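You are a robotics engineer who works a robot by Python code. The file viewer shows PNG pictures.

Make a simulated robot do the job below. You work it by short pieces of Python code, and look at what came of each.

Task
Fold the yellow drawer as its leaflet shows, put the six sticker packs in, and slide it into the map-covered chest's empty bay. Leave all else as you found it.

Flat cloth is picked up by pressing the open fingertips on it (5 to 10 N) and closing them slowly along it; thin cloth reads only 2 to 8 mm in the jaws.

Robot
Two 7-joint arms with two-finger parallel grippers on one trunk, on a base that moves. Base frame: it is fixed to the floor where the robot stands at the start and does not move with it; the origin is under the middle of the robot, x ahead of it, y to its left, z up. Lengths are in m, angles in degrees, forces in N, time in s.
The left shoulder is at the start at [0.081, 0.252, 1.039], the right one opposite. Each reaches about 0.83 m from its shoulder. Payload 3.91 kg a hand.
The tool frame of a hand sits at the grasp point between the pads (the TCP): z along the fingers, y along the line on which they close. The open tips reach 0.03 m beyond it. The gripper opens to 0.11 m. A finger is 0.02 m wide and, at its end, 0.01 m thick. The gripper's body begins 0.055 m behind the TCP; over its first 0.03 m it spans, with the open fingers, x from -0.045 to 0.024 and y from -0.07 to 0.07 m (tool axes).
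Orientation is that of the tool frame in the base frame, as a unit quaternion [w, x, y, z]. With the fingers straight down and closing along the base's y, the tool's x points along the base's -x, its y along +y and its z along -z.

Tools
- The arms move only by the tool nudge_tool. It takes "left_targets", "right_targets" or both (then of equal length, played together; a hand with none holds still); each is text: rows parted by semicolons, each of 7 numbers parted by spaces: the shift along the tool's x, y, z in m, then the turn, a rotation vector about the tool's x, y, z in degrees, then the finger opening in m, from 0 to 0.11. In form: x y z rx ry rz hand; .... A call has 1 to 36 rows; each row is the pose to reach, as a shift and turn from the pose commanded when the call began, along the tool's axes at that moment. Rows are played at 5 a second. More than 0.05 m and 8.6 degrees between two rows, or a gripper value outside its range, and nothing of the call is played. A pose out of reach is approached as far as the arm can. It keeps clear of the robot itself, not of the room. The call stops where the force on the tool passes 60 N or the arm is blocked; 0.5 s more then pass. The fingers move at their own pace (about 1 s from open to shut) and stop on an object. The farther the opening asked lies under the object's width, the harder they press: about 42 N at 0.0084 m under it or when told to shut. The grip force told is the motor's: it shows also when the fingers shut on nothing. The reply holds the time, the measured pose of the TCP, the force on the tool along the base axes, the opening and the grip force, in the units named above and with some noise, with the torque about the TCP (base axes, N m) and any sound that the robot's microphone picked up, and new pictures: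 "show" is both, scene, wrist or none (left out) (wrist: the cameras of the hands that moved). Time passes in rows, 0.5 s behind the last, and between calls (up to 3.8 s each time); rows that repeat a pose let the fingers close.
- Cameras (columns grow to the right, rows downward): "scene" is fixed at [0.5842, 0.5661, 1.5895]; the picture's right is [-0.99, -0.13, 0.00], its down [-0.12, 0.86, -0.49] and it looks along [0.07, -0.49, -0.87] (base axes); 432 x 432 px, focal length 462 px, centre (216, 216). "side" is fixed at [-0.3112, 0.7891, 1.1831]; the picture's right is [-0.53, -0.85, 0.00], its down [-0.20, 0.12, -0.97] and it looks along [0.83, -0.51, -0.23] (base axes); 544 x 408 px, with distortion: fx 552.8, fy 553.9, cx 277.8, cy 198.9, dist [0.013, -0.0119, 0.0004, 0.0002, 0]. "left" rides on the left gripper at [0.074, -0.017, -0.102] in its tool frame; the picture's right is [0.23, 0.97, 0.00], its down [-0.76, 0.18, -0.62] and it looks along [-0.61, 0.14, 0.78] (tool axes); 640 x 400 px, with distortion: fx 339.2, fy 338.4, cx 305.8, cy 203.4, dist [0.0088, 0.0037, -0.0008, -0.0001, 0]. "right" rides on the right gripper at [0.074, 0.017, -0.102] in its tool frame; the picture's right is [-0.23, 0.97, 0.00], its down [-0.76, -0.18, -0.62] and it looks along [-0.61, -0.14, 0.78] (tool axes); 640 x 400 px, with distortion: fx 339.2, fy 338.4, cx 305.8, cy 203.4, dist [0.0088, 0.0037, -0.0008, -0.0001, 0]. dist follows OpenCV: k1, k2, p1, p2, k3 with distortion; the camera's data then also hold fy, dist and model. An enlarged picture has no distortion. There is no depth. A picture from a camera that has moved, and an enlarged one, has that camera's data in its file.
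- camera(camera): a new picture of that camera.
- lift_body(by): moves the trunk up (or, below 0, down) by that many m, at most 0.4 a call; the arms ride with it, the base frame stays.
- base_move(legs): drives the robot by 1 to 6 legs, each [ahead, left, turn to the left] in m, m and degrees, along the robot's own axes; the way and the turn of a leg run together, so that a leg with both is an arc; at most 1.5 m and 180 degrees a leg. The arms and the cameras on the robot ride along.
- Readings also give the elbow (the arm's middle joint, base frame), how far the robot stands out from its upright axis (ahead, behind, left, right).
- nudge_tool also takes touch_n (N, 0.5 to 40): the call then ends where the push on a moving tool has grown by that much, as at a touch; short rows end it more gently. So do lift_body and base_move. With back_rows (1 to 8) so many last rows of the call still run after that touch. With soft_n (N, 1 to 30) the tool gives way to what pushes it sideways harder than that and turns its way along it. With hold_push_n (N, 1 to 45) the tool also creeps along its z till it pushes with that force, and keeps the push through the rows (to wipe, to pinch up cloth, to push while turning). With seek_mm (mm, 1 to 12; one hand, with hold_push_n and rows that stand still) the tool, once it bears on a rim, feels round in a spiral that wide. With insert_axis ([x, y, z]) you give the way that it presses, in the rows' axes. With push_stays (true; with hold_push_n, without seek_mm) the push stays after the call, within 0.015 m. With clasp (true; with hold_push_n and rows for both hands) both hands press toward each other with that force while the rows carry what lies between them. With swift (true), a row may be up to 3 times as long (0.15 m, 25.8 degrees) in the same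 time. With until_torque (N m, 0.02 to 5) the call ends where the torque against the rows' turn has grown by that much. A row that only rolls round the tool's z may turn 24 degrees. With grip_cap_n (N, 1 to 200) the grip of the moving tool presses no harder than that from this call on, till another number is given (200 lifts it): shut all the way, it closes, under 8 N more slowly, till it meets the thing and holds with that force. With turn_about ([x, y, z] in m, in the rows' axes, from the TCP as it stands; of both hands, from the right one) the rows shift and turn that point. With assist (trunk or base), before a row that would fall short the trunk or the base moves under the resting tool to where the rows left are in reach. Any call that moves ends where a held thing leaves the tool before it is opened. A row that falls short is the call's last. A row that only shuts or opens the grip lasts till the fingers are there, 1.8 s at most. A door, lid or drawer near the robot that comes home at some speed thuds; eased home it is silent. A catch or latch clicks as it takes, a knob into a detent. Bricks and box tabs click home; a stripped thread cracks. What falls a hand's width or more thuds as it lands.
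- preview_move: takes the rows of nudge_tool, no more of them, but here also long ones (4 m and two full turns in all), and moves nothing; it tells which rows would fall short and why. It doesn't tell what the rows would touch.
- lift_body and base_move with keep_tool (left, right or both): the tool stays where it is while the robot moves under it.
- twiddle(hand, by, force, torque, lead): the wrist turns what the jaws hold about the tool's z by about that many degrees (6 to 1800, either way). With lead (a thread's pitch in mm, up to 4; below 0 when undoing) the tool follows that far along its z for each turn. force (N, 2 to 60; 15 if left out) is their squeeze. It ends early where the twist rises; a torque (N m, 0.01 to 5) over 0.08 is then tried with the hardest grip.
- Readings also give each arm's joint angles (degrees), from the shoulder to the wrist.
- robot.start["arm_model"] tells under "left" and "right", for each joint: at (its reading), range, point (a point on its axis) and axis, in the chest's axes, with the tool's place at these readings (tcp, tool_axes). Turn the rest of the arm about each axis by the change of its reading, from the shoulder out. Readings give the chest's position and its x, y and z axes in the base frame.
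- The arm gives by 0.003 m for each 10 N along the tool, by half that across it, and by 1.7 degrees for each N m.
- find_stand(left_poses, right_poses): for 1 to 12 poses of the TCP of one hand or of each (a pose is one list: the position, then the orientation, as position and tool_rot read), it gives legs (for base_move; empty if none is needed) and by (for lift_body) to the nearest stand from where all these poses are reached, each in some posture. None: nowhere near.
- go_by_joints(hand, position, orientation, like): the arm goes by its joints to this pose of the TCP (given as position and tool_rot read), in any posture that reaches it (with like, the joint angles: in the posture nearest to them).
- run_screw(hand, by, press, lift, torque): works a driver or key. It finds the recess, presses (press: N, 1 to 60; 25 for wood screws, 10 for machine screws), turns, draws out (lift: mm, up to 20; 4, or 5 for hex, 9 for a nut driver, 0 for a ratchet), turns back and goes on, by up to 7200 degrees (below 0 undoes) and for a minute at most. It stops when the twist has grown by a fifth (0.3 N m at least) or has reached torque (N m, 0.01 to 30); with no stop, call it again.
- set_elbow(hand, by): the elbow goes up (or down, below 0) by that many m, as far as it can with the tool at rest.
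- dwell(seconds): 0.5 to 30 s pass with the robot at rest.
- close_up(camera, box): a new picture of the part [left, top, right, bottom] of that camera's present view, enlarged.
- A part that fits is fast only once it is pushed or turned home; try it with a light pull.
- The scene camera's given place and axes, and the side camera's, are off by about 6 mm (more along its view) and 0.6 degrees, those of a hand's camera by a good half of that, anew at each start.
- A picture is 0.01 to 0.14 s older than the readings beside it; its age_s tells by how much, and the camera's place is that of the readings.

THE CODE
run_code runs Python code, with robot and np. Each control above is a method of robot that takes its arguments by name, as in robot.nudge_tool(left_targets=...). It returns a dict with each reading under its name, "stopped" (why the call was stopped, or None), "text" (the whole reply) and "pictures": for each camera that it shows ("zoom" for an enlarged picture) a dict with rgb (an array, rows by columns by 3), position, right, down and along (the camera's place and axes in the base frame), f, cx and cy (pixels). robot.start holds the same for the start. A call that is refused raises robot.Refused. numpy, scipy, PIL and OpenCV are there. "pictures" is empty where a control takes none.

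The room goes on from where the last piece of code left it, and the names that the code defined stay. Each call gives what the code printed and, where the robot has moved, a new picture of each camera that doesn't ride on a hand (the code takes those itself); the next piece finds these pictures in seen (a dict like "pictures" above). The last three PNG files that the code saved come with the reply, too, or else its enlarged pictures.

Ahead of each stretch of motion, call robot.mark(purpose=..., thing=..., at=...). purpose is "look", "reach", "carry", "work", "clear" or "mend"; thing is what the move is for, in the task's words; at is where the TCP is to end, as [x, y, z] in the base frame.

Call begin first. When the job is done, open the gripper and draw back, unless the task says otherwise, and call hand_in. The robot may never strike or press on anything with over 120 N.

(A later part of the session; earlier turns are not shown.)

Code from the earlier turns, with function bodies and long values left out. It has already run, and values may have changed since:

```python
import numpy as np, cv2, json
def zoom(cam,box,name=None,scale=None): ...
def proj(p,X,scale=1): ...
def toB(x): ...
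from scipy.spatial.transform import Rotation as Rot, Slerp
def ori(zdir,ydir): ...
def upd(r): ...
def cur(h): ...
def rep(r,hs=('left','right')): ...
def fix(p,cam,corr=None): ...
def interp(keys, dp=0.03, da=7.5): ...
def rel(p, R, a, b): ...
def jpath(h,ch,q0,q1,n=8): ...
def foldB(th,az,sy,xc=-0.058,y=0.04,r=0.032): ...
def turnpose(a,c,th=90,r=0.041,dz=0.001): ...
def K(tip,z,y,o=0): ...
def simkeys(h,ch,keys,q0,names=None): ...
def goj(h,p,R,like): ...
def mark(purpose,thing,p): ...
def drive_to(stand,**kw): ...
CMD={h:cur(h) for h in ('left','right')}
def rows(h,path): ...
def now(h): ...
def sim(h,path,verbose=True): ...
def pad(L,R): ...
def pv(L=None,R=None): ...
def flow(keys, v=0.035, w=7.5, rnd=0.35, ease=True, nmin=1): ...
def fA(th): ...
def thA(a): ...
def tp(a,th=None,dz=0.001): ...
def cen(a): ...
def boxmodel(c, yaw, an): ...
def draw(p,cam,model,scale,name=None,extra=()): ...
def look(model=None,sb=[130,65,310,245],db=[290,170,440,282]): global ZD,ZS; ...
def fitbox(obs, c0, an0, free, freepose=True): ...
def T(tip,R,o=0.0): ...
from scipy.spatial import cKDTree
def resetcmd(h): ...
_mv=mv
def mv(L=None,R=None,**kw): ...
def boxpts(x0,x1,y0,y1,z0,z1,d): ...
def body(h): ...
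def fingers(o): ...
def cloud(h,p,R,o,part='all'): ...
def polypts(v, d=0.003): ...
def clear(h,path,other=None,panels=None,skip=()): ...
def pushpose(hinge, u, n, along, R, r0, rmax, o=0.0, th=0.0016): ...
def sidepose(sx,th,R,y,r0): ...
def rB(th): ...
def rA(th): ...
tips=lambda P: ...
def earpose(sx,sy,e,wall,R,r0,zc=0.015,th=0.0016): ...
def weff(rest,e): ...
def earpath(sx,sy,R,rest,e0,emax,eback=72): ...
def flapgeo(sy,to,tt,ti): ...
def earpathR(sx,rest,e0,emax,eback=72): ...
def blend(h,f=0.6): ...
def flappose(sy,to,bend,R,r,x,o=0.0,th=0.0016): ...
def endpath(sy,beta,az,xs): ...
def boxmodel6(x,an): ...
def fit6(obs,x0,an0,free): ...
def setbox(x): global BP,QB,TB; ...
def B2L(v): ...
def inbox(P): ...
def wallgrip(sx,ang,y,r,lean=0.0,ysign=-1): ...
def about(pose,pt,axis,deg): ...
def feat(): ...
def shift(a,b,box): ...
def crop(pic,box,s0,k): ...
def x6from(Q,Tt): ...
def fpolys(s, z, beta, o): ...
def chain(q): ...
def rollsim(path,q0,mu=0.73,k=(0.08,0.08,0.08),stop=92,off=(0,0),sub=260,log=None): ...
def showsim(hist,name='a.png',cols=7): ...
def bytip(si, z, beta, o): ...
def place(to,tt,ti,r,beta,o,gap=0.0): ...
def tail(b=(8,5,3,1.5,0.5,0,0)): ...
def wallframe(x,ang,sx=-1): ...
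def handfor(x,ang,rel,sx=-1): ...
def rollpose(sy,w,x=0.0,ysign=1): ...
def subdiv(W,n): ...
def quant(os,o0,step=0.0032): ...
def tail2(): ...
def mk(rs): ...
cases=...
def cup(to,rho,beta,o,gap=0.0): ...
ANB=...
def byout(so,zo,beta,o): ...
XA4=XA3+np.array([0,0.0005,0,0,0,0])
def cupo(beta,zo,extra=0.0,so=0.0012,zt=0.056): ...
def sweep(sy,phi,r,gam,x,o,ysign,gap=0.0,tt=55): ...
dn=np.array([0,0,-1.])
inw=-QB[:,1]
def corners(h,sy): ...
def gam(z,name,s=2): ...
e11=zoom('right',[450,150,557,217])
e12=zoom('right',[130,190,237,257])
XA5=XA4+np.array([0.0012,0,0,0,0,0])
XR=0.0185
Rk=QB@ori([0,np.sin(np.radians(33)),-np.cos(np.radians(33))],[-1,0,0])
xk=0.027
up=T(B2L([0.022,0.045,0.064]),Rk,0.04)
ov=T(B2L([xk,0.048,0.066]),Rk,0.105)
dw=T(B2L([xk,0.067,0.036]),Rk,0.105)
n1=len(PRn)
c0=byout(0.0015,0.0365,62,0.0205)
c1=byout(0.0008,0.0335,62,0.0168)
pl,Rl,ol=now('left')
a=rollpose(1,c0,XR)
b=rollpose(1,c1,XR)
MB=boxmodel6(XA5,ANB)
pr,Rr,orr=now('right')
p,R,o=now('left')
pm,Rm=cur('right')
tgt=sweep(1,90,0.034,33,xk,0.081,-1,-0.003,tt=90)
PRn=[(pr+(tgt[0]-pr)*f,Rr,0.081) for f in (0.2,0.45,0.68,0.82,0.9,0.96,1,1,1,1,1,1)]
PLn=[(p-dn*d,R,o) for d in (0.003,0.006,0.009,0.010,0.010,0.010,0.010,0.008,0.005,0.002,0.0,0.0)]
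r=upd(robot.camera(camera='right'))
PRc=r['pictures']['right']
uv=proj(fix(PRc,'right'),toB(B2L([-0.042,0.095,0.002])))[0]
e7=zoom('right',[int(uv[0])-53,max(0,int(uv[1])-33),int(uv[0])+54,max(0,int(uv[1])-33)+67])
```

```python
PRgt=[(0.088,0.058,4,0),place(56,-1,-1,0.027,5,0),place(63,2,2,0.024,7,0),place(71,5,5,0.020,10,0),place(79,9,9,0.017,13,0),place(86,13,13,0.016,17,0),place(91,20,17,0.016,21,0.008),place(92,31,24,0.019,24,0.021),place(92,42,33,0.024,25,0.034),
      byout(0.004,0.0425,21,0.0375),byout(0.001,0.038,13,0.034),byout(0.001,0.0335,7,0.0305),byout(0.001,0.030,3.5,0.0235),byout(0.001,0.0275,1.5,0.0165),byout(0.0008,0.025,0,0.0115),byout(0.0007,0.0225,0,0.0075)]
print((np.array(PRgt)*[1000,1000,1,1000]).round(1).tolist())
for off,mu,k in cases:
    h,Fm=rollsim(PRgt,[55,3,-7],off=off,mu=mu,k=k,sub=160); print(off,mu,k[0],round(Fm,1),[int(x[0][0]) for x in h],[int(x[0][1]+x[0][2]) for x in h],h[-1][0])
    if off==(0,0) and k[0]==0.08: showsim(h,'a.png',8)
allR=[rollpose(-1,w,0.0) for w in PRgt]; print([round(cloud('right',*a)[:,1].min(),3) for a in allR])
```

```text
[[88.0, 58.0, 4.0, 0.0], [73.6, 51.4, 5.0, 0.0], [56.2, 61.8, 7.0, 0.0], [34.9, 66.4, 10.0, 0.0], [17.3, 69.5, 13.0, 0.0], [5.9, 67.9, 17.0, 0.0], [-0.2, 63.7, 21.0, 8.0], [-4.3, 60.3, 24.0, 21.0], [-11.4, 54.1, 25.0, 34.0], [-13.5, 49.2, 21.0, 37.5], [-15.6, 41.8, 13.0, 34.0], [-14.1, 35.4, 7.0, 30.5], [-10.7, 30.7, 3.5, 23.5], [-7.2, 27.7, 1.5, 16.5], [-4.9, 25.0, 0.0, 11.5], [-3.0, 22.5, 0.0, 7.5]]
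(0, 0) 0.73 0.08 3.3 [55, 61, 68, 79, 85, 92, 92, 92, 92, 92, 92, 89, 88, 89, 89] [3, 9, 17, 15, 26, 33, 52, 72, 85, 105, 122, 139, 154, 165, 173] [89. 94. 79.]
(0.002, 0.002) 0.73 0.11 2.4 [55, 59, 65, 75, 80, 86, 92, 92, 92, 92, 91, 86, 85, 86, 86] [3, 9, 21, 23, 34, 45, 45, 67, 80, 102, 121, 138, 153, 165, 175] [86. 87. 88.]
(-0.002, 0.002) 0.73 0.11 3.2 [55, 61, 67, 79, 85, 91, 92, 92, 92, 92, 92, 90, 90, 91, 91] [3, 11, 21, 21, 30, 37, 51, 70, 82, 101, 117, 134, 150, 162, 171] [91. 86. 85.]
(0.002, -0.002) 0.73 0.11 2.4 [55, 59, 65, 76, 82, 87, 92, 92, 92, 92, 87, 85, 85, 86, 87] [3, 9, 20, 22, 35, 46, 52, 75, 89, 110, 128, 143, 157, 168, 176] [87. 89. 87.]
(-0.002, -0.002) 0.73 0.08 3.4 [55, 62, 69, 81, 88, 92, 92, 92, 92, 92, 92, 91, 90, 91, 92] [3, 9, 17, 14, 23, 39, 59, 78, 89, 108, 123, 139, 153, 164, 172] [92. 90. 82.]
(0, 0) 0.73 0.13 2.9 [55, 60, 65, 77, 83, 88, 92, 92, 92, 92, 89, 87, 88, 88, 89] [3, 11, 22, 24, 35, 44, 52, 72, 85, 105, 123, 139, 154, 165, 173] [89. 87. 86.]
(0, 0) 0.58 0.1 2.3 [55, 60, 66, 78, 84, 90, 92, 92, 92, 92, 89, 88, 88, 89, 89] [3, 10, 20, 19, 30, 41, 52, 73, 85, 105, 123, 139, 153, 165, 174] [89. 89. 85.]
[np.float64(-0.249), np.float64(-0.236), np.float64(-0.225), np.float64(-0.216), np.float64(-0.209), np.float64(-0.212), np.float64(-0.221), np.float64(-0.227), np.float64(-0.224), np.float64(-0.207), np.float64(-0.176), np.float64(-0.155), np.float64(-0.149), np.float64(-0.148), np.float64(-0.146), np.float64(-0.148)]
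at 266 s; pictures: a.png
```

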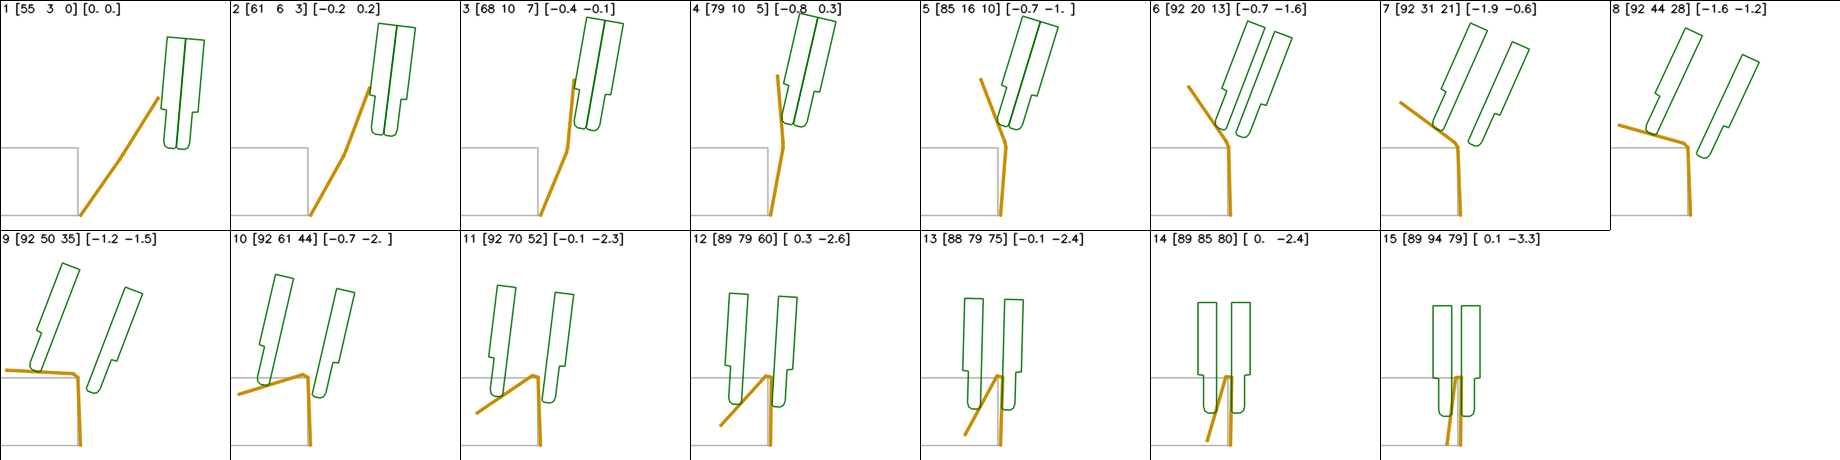

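```python
XA5=XA5+np.array([0,-0.0005,0,0,0,0]); setbox(XA5); ANB.update(A=90,B=88,tl=90,il=90); MB=boxmodel6(XA5,ANB)
pr,Rr,orr=now('right'); XRr=0.0
w0=rollpose(-1,(0.088,0.060,4,0),XRr); wtop=rollpose(-1,(0.080,0.108,3,0),XRr); sl=Slerp([0,1],Rot.from_matrix([Rr,wtop[1]]))
kR=[(pr,Rr,0.092),(pr-Rr[:,2]*0.062,Rr,0.092),T(B2L([0.005,-0.03,0.105]),sl(0.45).as_matrix(),0.04),T(B2L([0,-0.14,0.118]),sl(0.9).as_matrix(),0.0),wtop,w0]
PRn=[(pr-Rr[:,2]*0.002,Rr,0.092)]+flow(kR,v=0.028,w=8)
PRn=[(P[0],P[1],o) for P,o in zip(PRn,quant([P[2] for P in PRn],0.081))]; PRn=[(P[0],P[1],0.0 if P[2]<0.004 else P[2]) for P in PRn]
p,R,o=now('left'); pm,Rm=cur('left')
tipA,RA,u,n=wallgrip(1,90.3,0.045,0.022,lean=-0.36,ysign=-1)
if RA[0,1]<0: RA=RA@np.diag([-1,-1,1])
gA=T(tipA,RA,0.02); sl=Slerp([0,1],Rot.from_matrix([R,RA]))
kL=[(pm+np.array([0,0.002,0.004]),R,0.028),(pm+np.array([0,0.008,0.022]),sl(0.05).as_matrix(),0.028),T(B2L([0.045,0.09,0.088]),sl(0.6).as_matrix(),0.024),T(tipA-RA[:,2]*0.045,RA,0.02),gA]
PLn=[(p*0.5+pm*0.5,R,0.0168),(pm+np.array([0,0.001,0.001]),R,0.028)]+flow(kL,v=0.016,w=7)
PLn=[(P[0],P[1],o) for P,o in zip(PLn,quant([P[2] for P in PLn],0.0168))]; PLn+=[(gA[0],RA,0.0)]*3
print(len(PLn),len(PRn),RA.round(2)); PLn,PRn=pad(PLn,PRn)
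print([round(float(cKDTree(cloud('right',*b)).query(cloud('left',*a)[::2])[0].min()),3) for a,b in zip(PLn,PRn)])
clear('right',PRn[3:],other=gA,panels=MB); CMD_=CMD['left']; CMD['left']=PLn[2][:2]; clear('left',PLn[3:-3],other=w0,panels=MB); CMD['left']=CMD_
print([round(float(cKDTree(cloud('left',*gA)).query(cloud('right',*a)[::2])[0].min()),3) for a in allR])
sim('right',PRn+interp(allR,0.02,5)); ok=pv(PLn,PRn)
```

```text
24 18 [[-0.02  1.    0.01]
 [ 0.94  0.02 -0.34]
 [-0.34  0.01 -0.94]]
[0.029, 0.033, 0.037, 0.044, 0.049, 0.058, 0.07, 0.082, 0.094, 0.11, 0.13, 0.137, 0.145, 0.157, 0.173, 0.182, 0.179, 0.175, 0.169, 0.164, 0.162, 0.162, 0.162, 0.162]
clearance {'hand': 0.0, 'table': 0.013, 'wall': 0.021, 'base': 0.012, 'A': 0.002, 'Al': 0.003, 'Bl': 0.002, 'ol': 0.005, 'tl': 0.016, 'il': 0.001, 'ir': 0.01}
clearance {'hand': 0.163, 'table': 0.02, 'base': 0.018, 'A': 0.01, 'Al': 0.011, 'Bl': 0.022, 'ol': 0.008, 'tl': 0.008, 'il': 0.012}
[0.163, 0.15, 0.138, 0.125, 0.116, 0.112, 0.113, 0.114, 0.108, 0.096, 0.077, 0.066, 0.064, 0.064, 0.064, 0.066]
sim right 42 rows; end q [ 54.   8. -31.  62.  27. -98.  -1.] maxerr 0.0003 elbow y min -0.114 wrist y min -0.185 end elbow [-0.33 -0.07  0.22]
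sim left 24 rows; end q [ 58.  -1. -47.  57.  42. -76. -29.] maxerr 0.0001 elbow y min 0.401 wrist y min 0.140 end elbow [-0.13  0.4   0.24]
sim right 24 rows; end q [ 63.  14. -26.  51.  33. -98. -12.] maxerr 0.0003 elbow y min -0.114 wrist y min -0.185 end elbow [-0.32 -0.11  0.27]
preview: every row is in reach
at 266 s; pictures: scene, side
```

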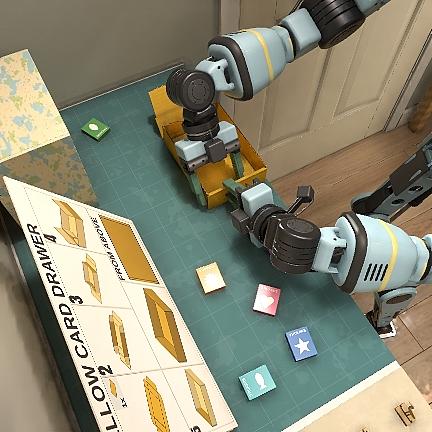

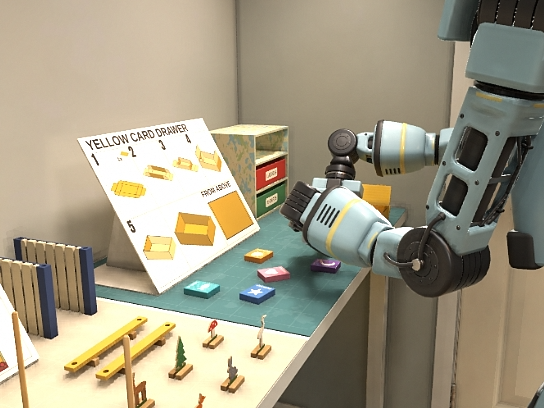

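```python
tr={k:cKDTree(polypts(v)) for k,v in MB.items() if not k.startswith('slot')}
dmin=[round(float(min(t.query(cloud('right',*a),distance_upper_bound=0.03)[0].min() for t in tr.values())),3) for a in PRn[:18]]; print(dmin)
if min(dmin[2:])>=0.004:
    mark('reach','yellow drawer, right end wall',w0[0]); r=_mv(PLn,PRn)
    r=upd(robot.camera(camera='right')); PRc=r['pictures']['right']; draw(PRc,'right',MB,2,'r.png')
    r=upd(robot.camera(camera='left')); PL=r['pictures']['left']; draw(PL,'left',MB,2,'l.png')
    ZS=zoom('scene',[120,60,290,230]); draw(ZS,'scene',MB,2.3,'z1.png')
```

```text
[0.0, 0.005, 0.008, 0.011, 0.016, 0.023, inf, inf, inf, inf, inf, inf, inf, inf, 0.026, 0.016, 0.013, 0.012]
left off by [0.5 1.  0.4] mm 0.51 deg
right off by [ 1.2  0.8 -0.1] mm 0.27 deg
t 272.0 stopped: None
left tcp [0.0382 0.0769 0.0516] tip [0.0387 0.0667 0.0234] z [ 0.016 -0.341 -0.94 ] y [0.999 0.032 0.006] 
    F [ 0.1  0.1 -0.3] T [ 0.02 -0.05 -0.04] open 0.0006 grip 41.7 elbow [-0.13   0.401  0.236] q [57.8, -0.3, -47.2, 57.9, 41.7, -75.9, -28.4]
right tcp [-0.0212 -0.1705  0.0906] tip [-0.0211 -0.1684  0.0607] z [ 0.002  0.071 -0.997] y [-0.021  0.997  0.071] 
    F [-0.7 -0.4 -0.8] T [ 0.    0.02 -0.02] open 0.0002 grip 32.2 elbow [-0.321 -0.11   0.263] q [62.3, 13.6, -25.8, 51.7, 32.5, -98.4, -11.9]
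  | left joints allow a turn about the tool's z of: [150.0, -150.0]
  | right joints allow a turn about the tool's z of: [210.0, -170.0]
at 272 s; pictures: scene, side, r.png, l.png, z1.png
```

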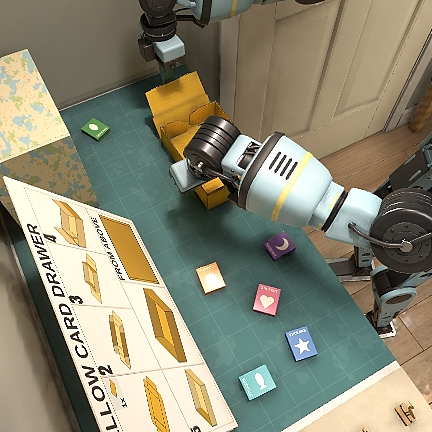

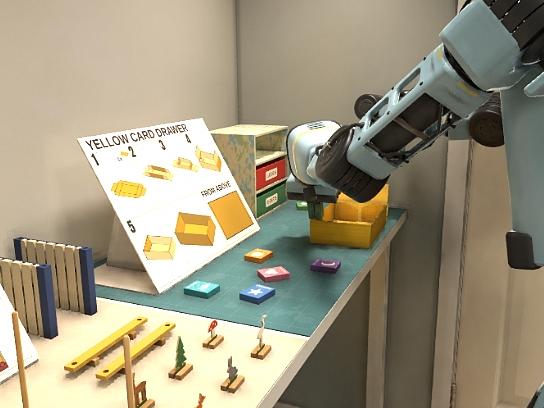

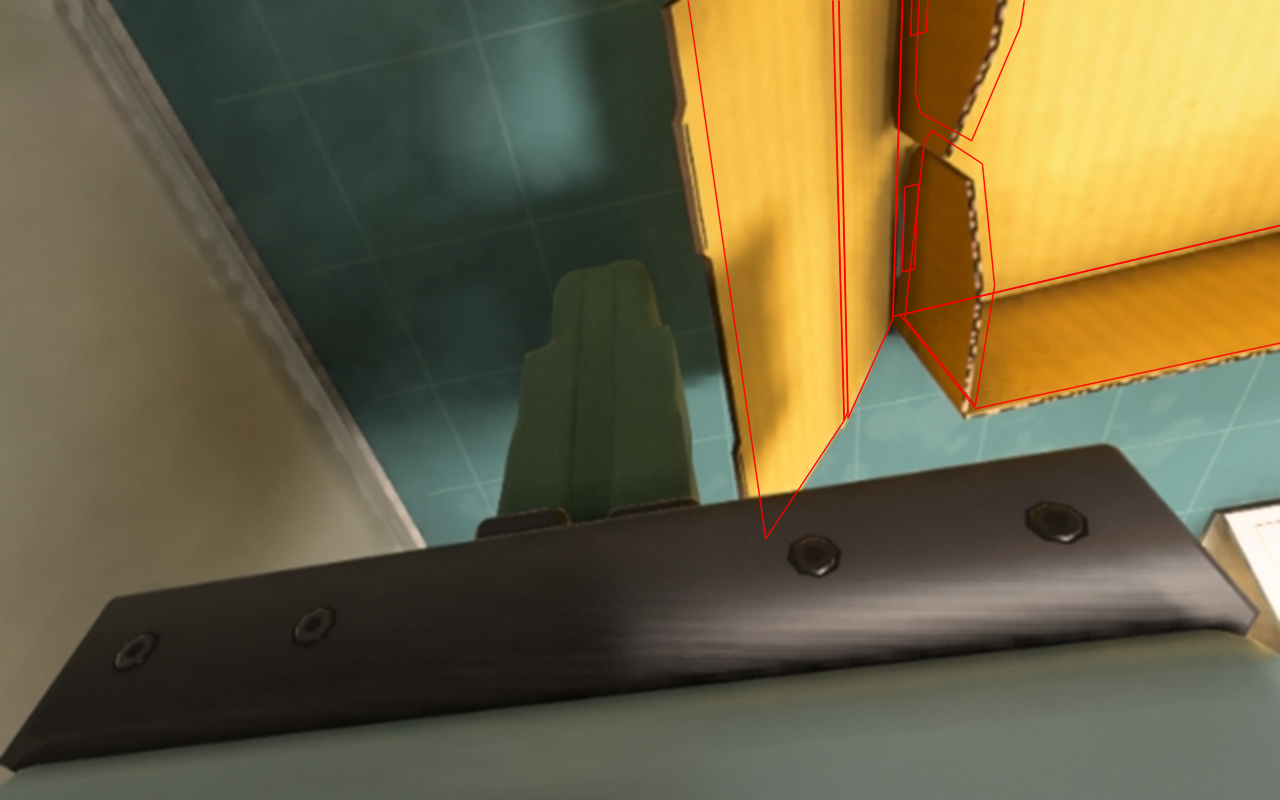

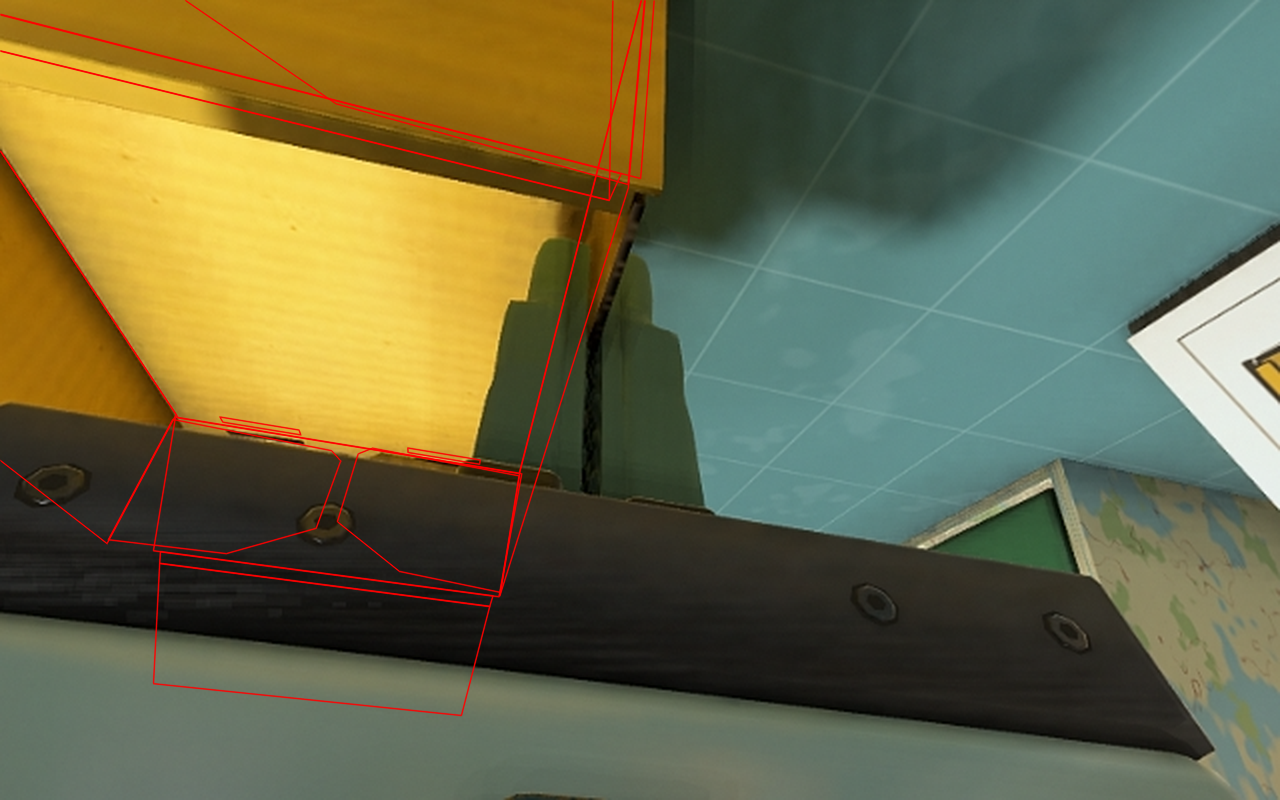

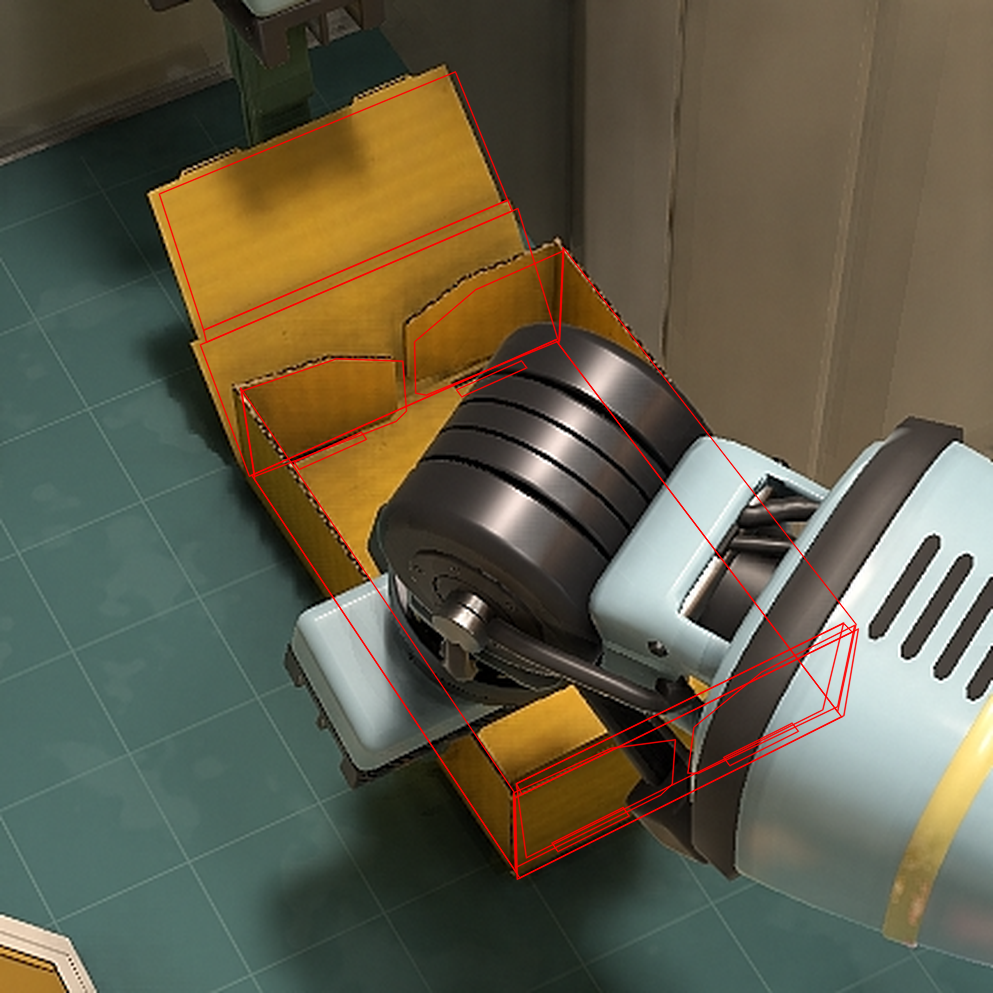

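```python
obs=[('scene',ZS,2.3,'A',2,(236,388)),('scene',ZS,2.3,'B',2,(558,241)),('scene',ZS,2.3,'A',3,(246,470)),('scene',ZS,2.3,'or',1,(192,343)),('scene',ZS,2.3,'ir',1,(149,194)),('scene',ZS,2.3,'ir',2,(445,67)),
('scene',ZS,2.3,'Ar',3,(397,360)),('scene',ZS,2.3,'Br',3,(405,324)),('scene',ZS,2.3,'ol',0,(517,875)),('scene',ZS,2.3,'ol',1,(513,790)),
('right',PRc,2,'A',2,(966,416)),('right',PRc,2,'or',1,(845,428)),('right',PRc,2,'Ar',3,(969,181)),('right',PRc,2,'Br',3,(946,153))]
XB,ANC,MC=fit6(obs,XA5,ANB,['B','Ar','Br','or','ir'])
XB2=np.array([XB[0],XB[1],XB[2],-0.0004,0,0]); setbox(XB2)
S=subdiv(PRgt[:10],[2,2,2,2,2,2,2,3,2]); S[:,3]=quant(S[:,3],0); print((S[:,3]*1000).round(1))
PRn=[rollpose(-1,w,XRr) for w in S]
if np.abs(XB[:2]-XA5[:2]).max()<0.005 and pv(R=PRn):
    mark('work','yellow drawer, right end wall',PRn[-1][0]); r=_mv(None,PRn); rep(r,('left',)); corners('right',-1)
    ANC.update({'or':91,'tr':50,'ir':36,'Ar':91,'Br':90}); MC=boxmodel6(XB2,ANC)
    r=upd(robot.camera(camera='right')); PRc=r['pictures']['right']; draw(PRc,'right',MC,2,'r.png')
    ZS=zoom('scene',[145,90,235,180]); draw(ZS,'scene',MC,2.3,'z1.png')
    ZD=zoom('side',[310,175,410,250],'z2.png',2)
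```

```text
x [-0.0265  0.0159  2.173  -0.0007 -0.168  -0.0221] {'A': 90.0, 'B': 85.5, 'Al': 90.0, 'Ar': 94.6, 'Bl': 90.0, 'Br': 86.1, 'ol': 90.0, 'tl': 90.0, 'il': 90.0, 'or': 56.6, 'tr': 3.0, 'ir': -9.6} res [-3. -3.  0. -1.  1.  7.  1.  0.  1. -1. -1.  1. -1. -0. -0.  0. -1. -2.  1.  2.  0. -0. -0. -1.  1. -3. -0. -0.]
[ 0.   0.   0.   0.   0.   0.   0.   0.   0.   0.   0.   8.  14.4 21.  26.2 30.7 34.  34.  37.5]
sim right 19 rows; end q [  58.    8.  -20.   54.   41. -102.  -10.] maxerr 0.0002 elbow y min -0.107 wrist y min -0.182 end elbow [-0.32 -0.08  0.24]
preview: every row is in reach
right off by [-0.3  0.1  1.1] mm 0.32 deg
t 276.3 stopped: None
right tcp [-0.0231 -0.0816  0.0791] tip [-0.0234 -0.0708  0.0511] z [-0.011  0.362 -0.932] y [-0.032  0.932  0.362] 
    F [ 0.4 -1.   1.4] T [0.03 0.   0.  ] open 0.0382 grip 0.2 elbow [-0.322 -0.079  0.243] q [57.7, 8.2, -19.6, 53.8, 41.1, -102.0, -9.8]
  | right joints allow a turn about the tool's z of: [210.0, -170.0]
t 276.3 stopped: None
left tcp [0.0386 0.077  0.0511] tip [0.039  0.067  0.0229] z [ 0.016 -0.336 -0.942] y [1.    0.029 0.006] 
    F [-0.3  0.3  0.1] T [ 0.18 -0.09  0.01] open 0.0006 grip 42.2 elbow [-0.13   0.402  0.238] q [57.9, -0.4, -47.3, 57.7, 41.6, -76.0, -28.4]
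  | right joints allow a turn about the tool's z of: [210.0, -170.0]
outer (s,z) 4.1 43.4 inner -31.5 57.2 x -0.3
at 276 s; pictures: scene, side, r.png, z1.png, z2.png
```

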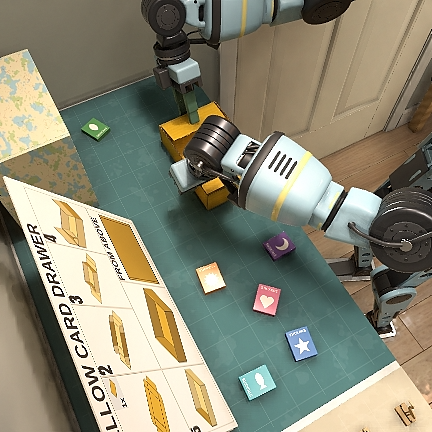

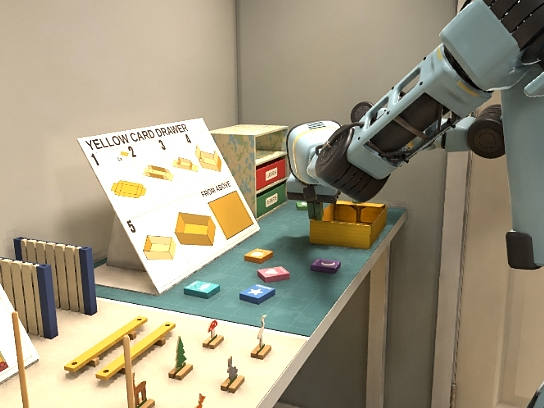

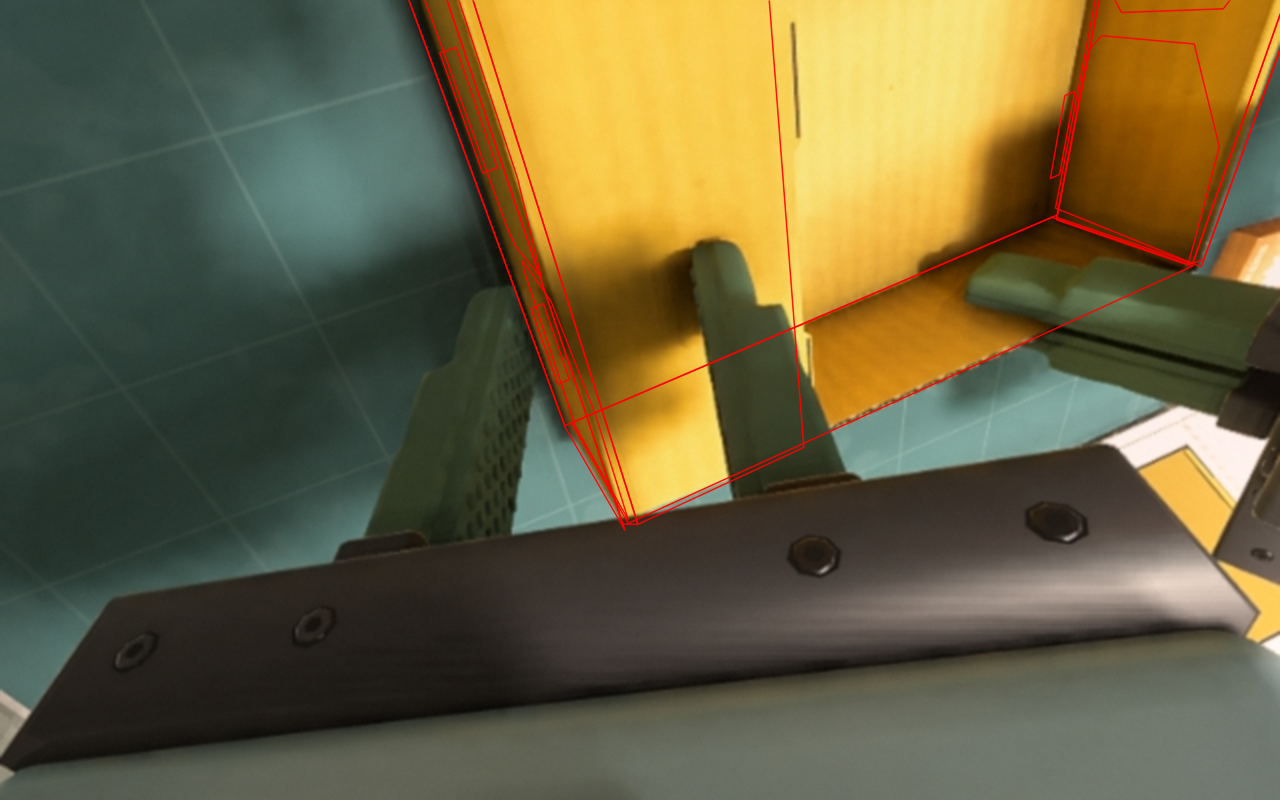

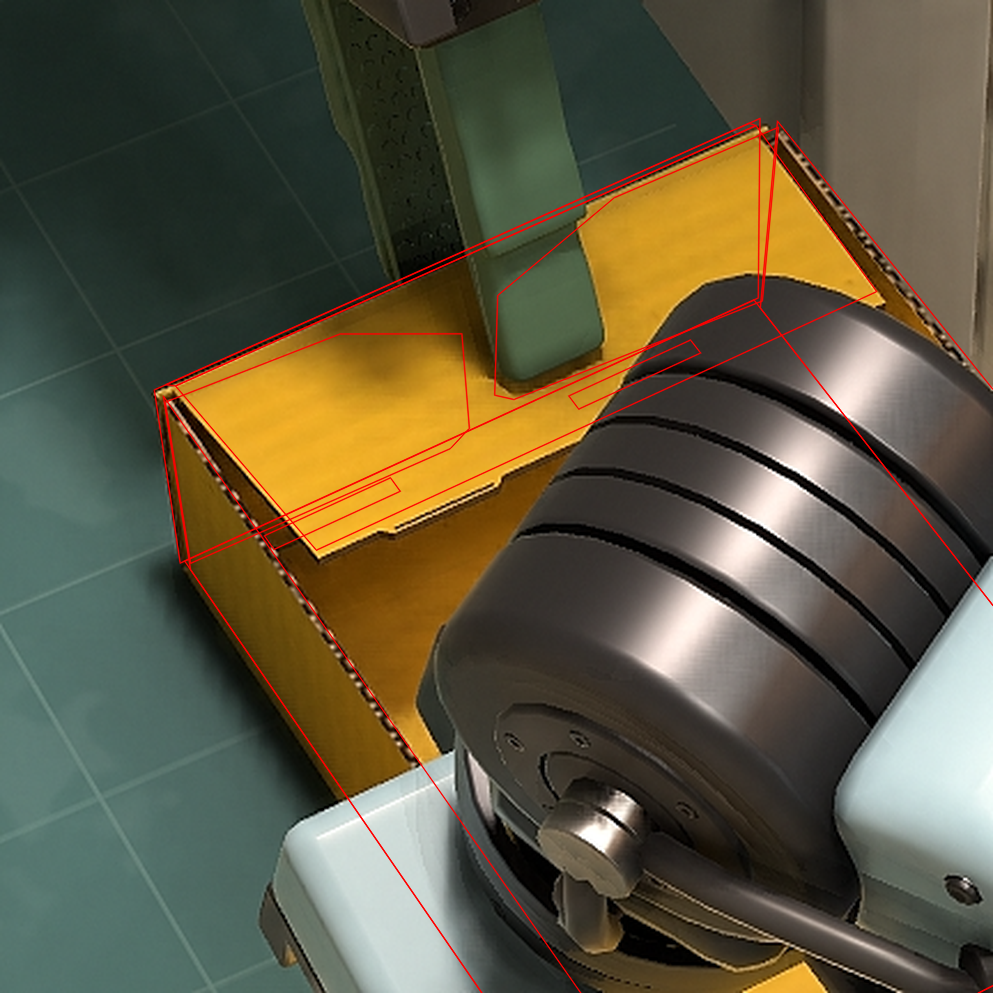

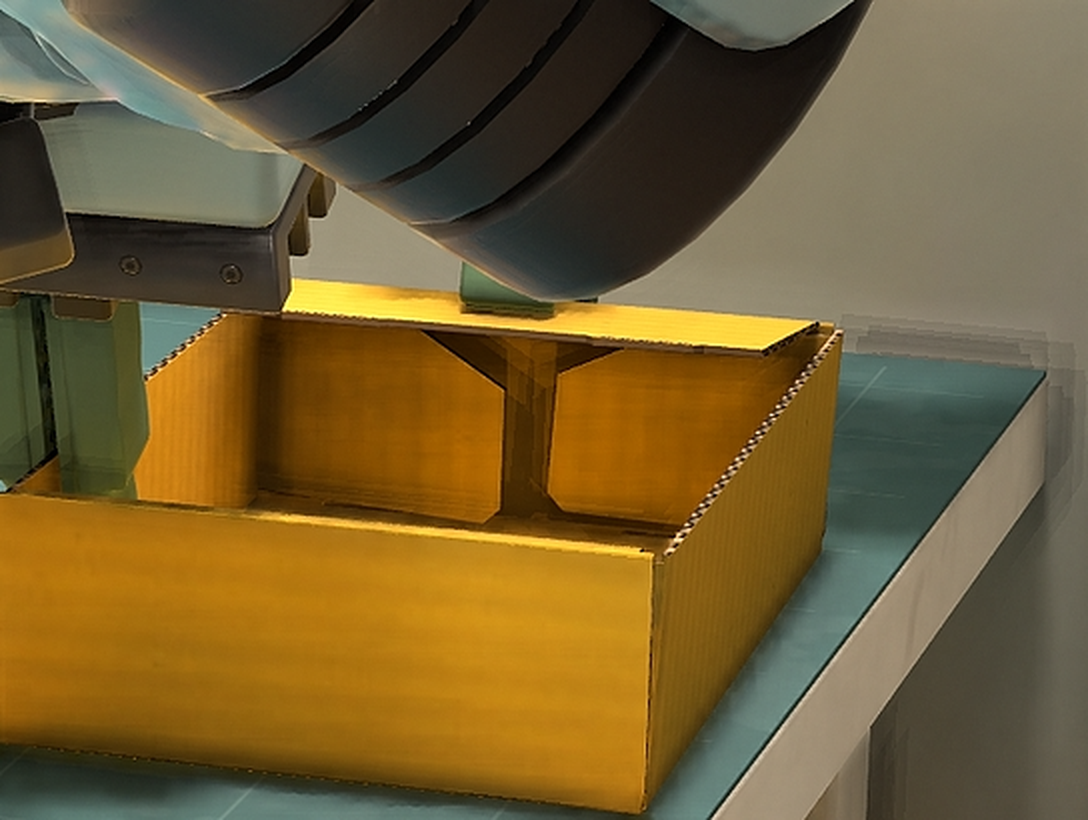

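```python
TAIL=[(0.002,0.041,17,0.0375),(0.0006,0.0385,13,0.034),(0.0005,0.036,10,0.034),(0.0005,0.0335,7,0.0305),(0.0005,0.0317,5,0.027),(0.0005,0.030,3.5,0.0235),(0.0005,0.0287,2.3,0.020),(0.0005,0.0275,1.5,0.0165),(0.0004,0.0258,0.6,0.013),(0.0003,0.0246,0,0.013),(0.0003,0.0234,0,0.0096),(0.0003,0.0222,0,0.0096)]
W=[byout(*a) for a in TAIL]; W+=[(-0.003,z,0,0.0) for z in (0.021,0.0198,0.0185,0.017,0.0155,0.0145,0.0145)]
blend('right',0.6); PRn=[rollpose(-1,w,XRr) for w in W]
mark('work','yellow drawer, right inner wall',PRn[-1][0]); r=_mv(None,PRn,grip_cap_n=14); CMD['right']=PRn[-1][:2]; rep(r,('left',))
ZS=zoom('scene',[145,90,235,180],'z1.png',2.3)
ZD=zoom('side',[325,190,401,247],'z2.png',2)
r=upd(robot.camera(camera='right')); PRc=r['pictures']['right']; draw(PRc,'right',{},2,'r.png')
```

```text
(cmd reset to measured)
right off by [-0.5  4.1 10.8] mm 0.93 deg
t 280.2 stopped: None
right tcp [-0.0233 -0.0774  0.0561] tip [-0.0234 -0.0769  0.0261] z [-0.004  0.016 -1.   ] y [-0.039  0.999  0.016] 
    F [-7.3  6.9 25.7] T [ 0.42  0.22 -0.06] open 0.0147 grip 12.0 elbow [-0.328 -0.07   0.226] q [54.8, 7.8, -30.2, 61.0, 27.0, -98.4, -2.3]
  | right joints allow a turn about the tool's z of: [200.0, -180.0]
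t 280.2 stopped: None
left tcp [0.0371 0.0745 0.0504] tip [0.0377 0.0643 0.0222] z [ 0.019 -0.34  -0.94 ] y [0.999 0.035 0.007] 
    F [ 2.7 -4.1 -0.6] T [ 0.12 -0.    0.07] open 0.0006 grip 42.2 elbow [-0.128  0.401  0.236] q [57.9, -0.6, -47.2, 56.9, 41.6, -75.6, -28.4]
  | right joints allow a turn about the tool's z of: [200.0, -180.0]
at 280 s; pictures: scene, side, z1.png, z2.png, r.png
```

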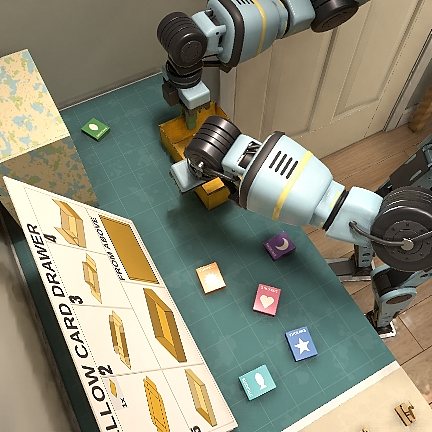

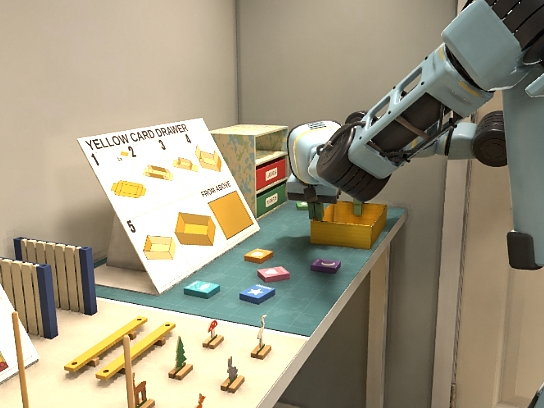

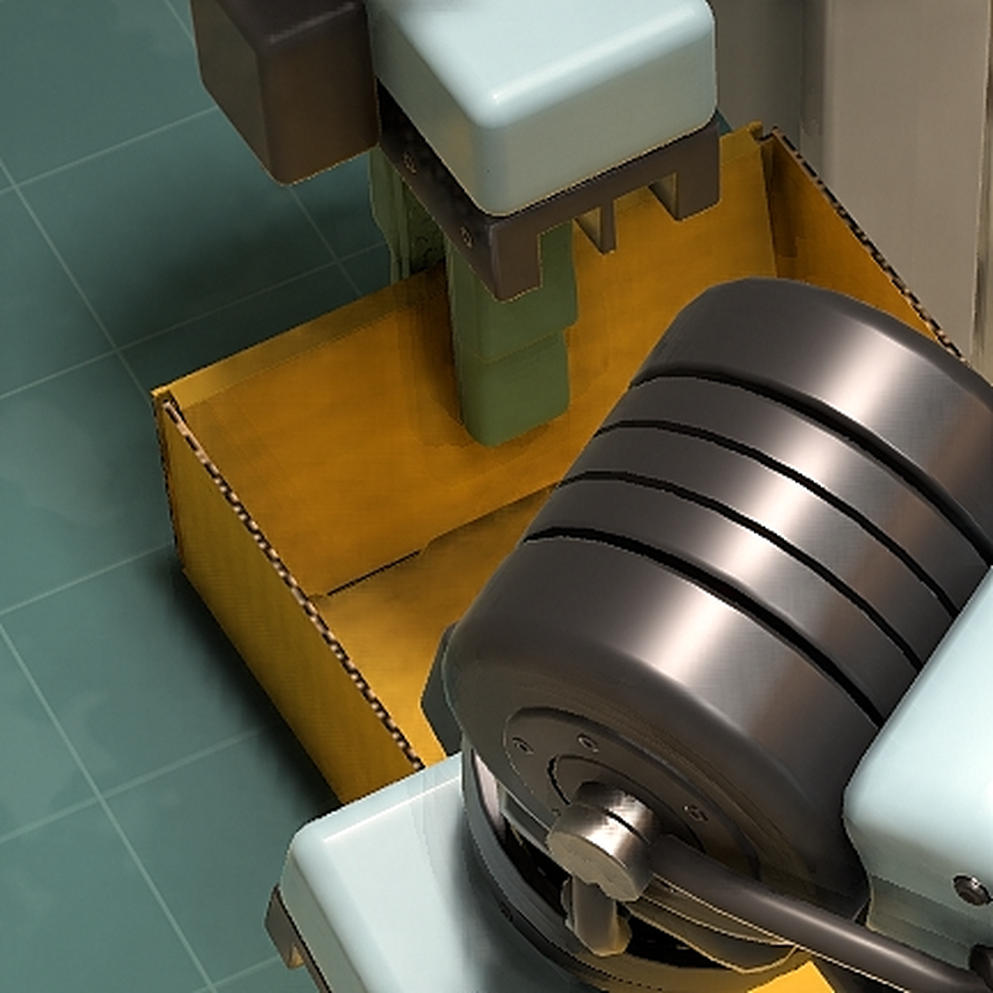

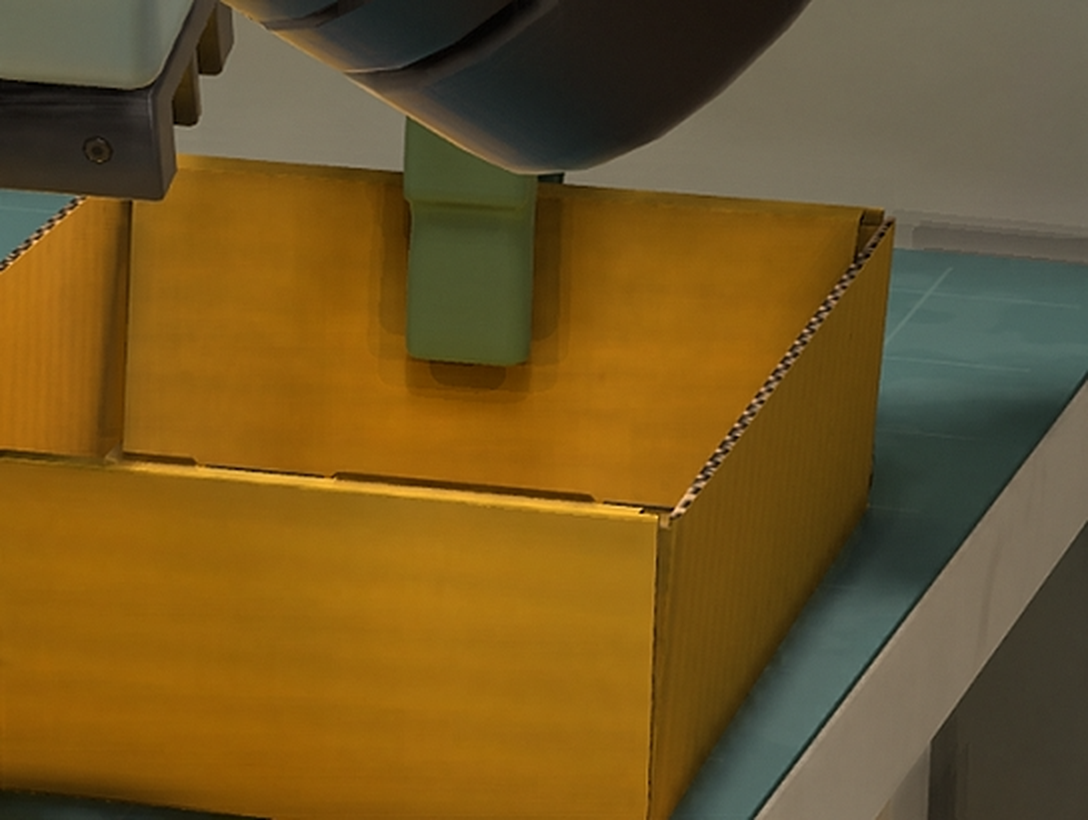

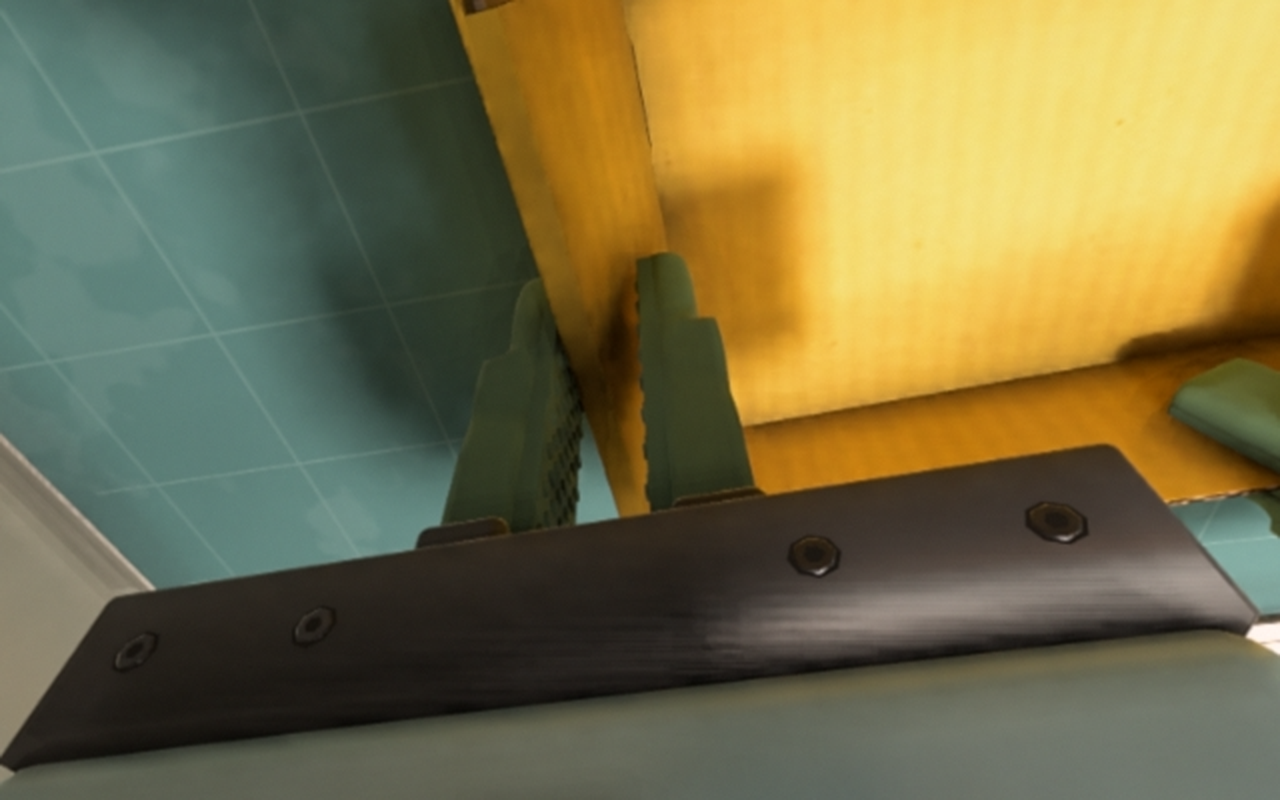

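```python
corners('right',-1)
SEQ=[(0.0008,0.022,0.0185),(0.001,0.024,0.0185),(0.0015,0.020,0.022),(0.0018,0.015,0.026),(0.0018,0.0115,0.026),(0.0016,0.0115,0.022),(0.0015,0.012,0.0185),(0.0014,0.0127,0.015),(0.0013,0.0134,0.0115),(0.0012,0.0138,0.008)]
W=[byout(so,zo,0,o) for so,zo,o in SEQ]+[(-0.0024,z,0,0.0) for z in (0.014,0.0137,0.013,0.012,0.0115,0.0115)]
PRn=[rollpose(-1,w,XRr) for w in W]
mark('work','yellow drawer, right inner wall',PRn[-1][0]); r=_mv(None,PRn,grip_cap_n=28); CMD['right']=PRn[-1][:2]; rep(r,('left',))
ZS=zoom('scene',[145,90,235,180],'z1.png',2.3)
ZD=zoom('side',[325,190,401,247],'z2.png',2)
r=upd(robot.camera(camera='right')); PRc=r['pictures']['right']; draw(PRc,'right',{},2,'r.png')
```

```text
outer (s,z) -0.2 25.2 inner -14.9 25.4 x -0.4
right off by [0.2 1.  0.6] mm 0.16 deg
t 283.8 stopped: None
right tcp [-0.0226 -0.0811  0.0429] tip [-0.0226 -0.0811  0.0129] z [ 0.  0. -1.] y [-0.035  0.999  0.   ] 
    F [ 0.4 -1.1  1.4] T [-0.03  0.06 -0.05] open 0.0057 grip 25.7 elbow [-0.332 -0.07   0.224] q [54.1, 7.9, -30.6, 60.4, 26.1, -96.8, -2.3]
  | right joints allow a turn about the tool's z of: [200.0, -180.0]
t 283.8 stopped: None
left tcp [0.0391 0.0763 0.0515] tip [0.0396 0.066  0.0233] z [ 0.016 -0.341 -0.94 ] y [0.999 0.032 0.006] 
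    F [-0.5  0.2  0. ] T [-0.   -0.02  0.07] open 0.0006 grip 41.8 elbow [-0.127  0.401  0.235] q [57.8, -0.3, -47.1, 57.8, 41.7, -75.9, -28.3]
  | right joints allow a turn about the tool's z of: [200.0, -180.0]
at 284 s; pictures: scene, side, z1.png, z2.png, r.png
```

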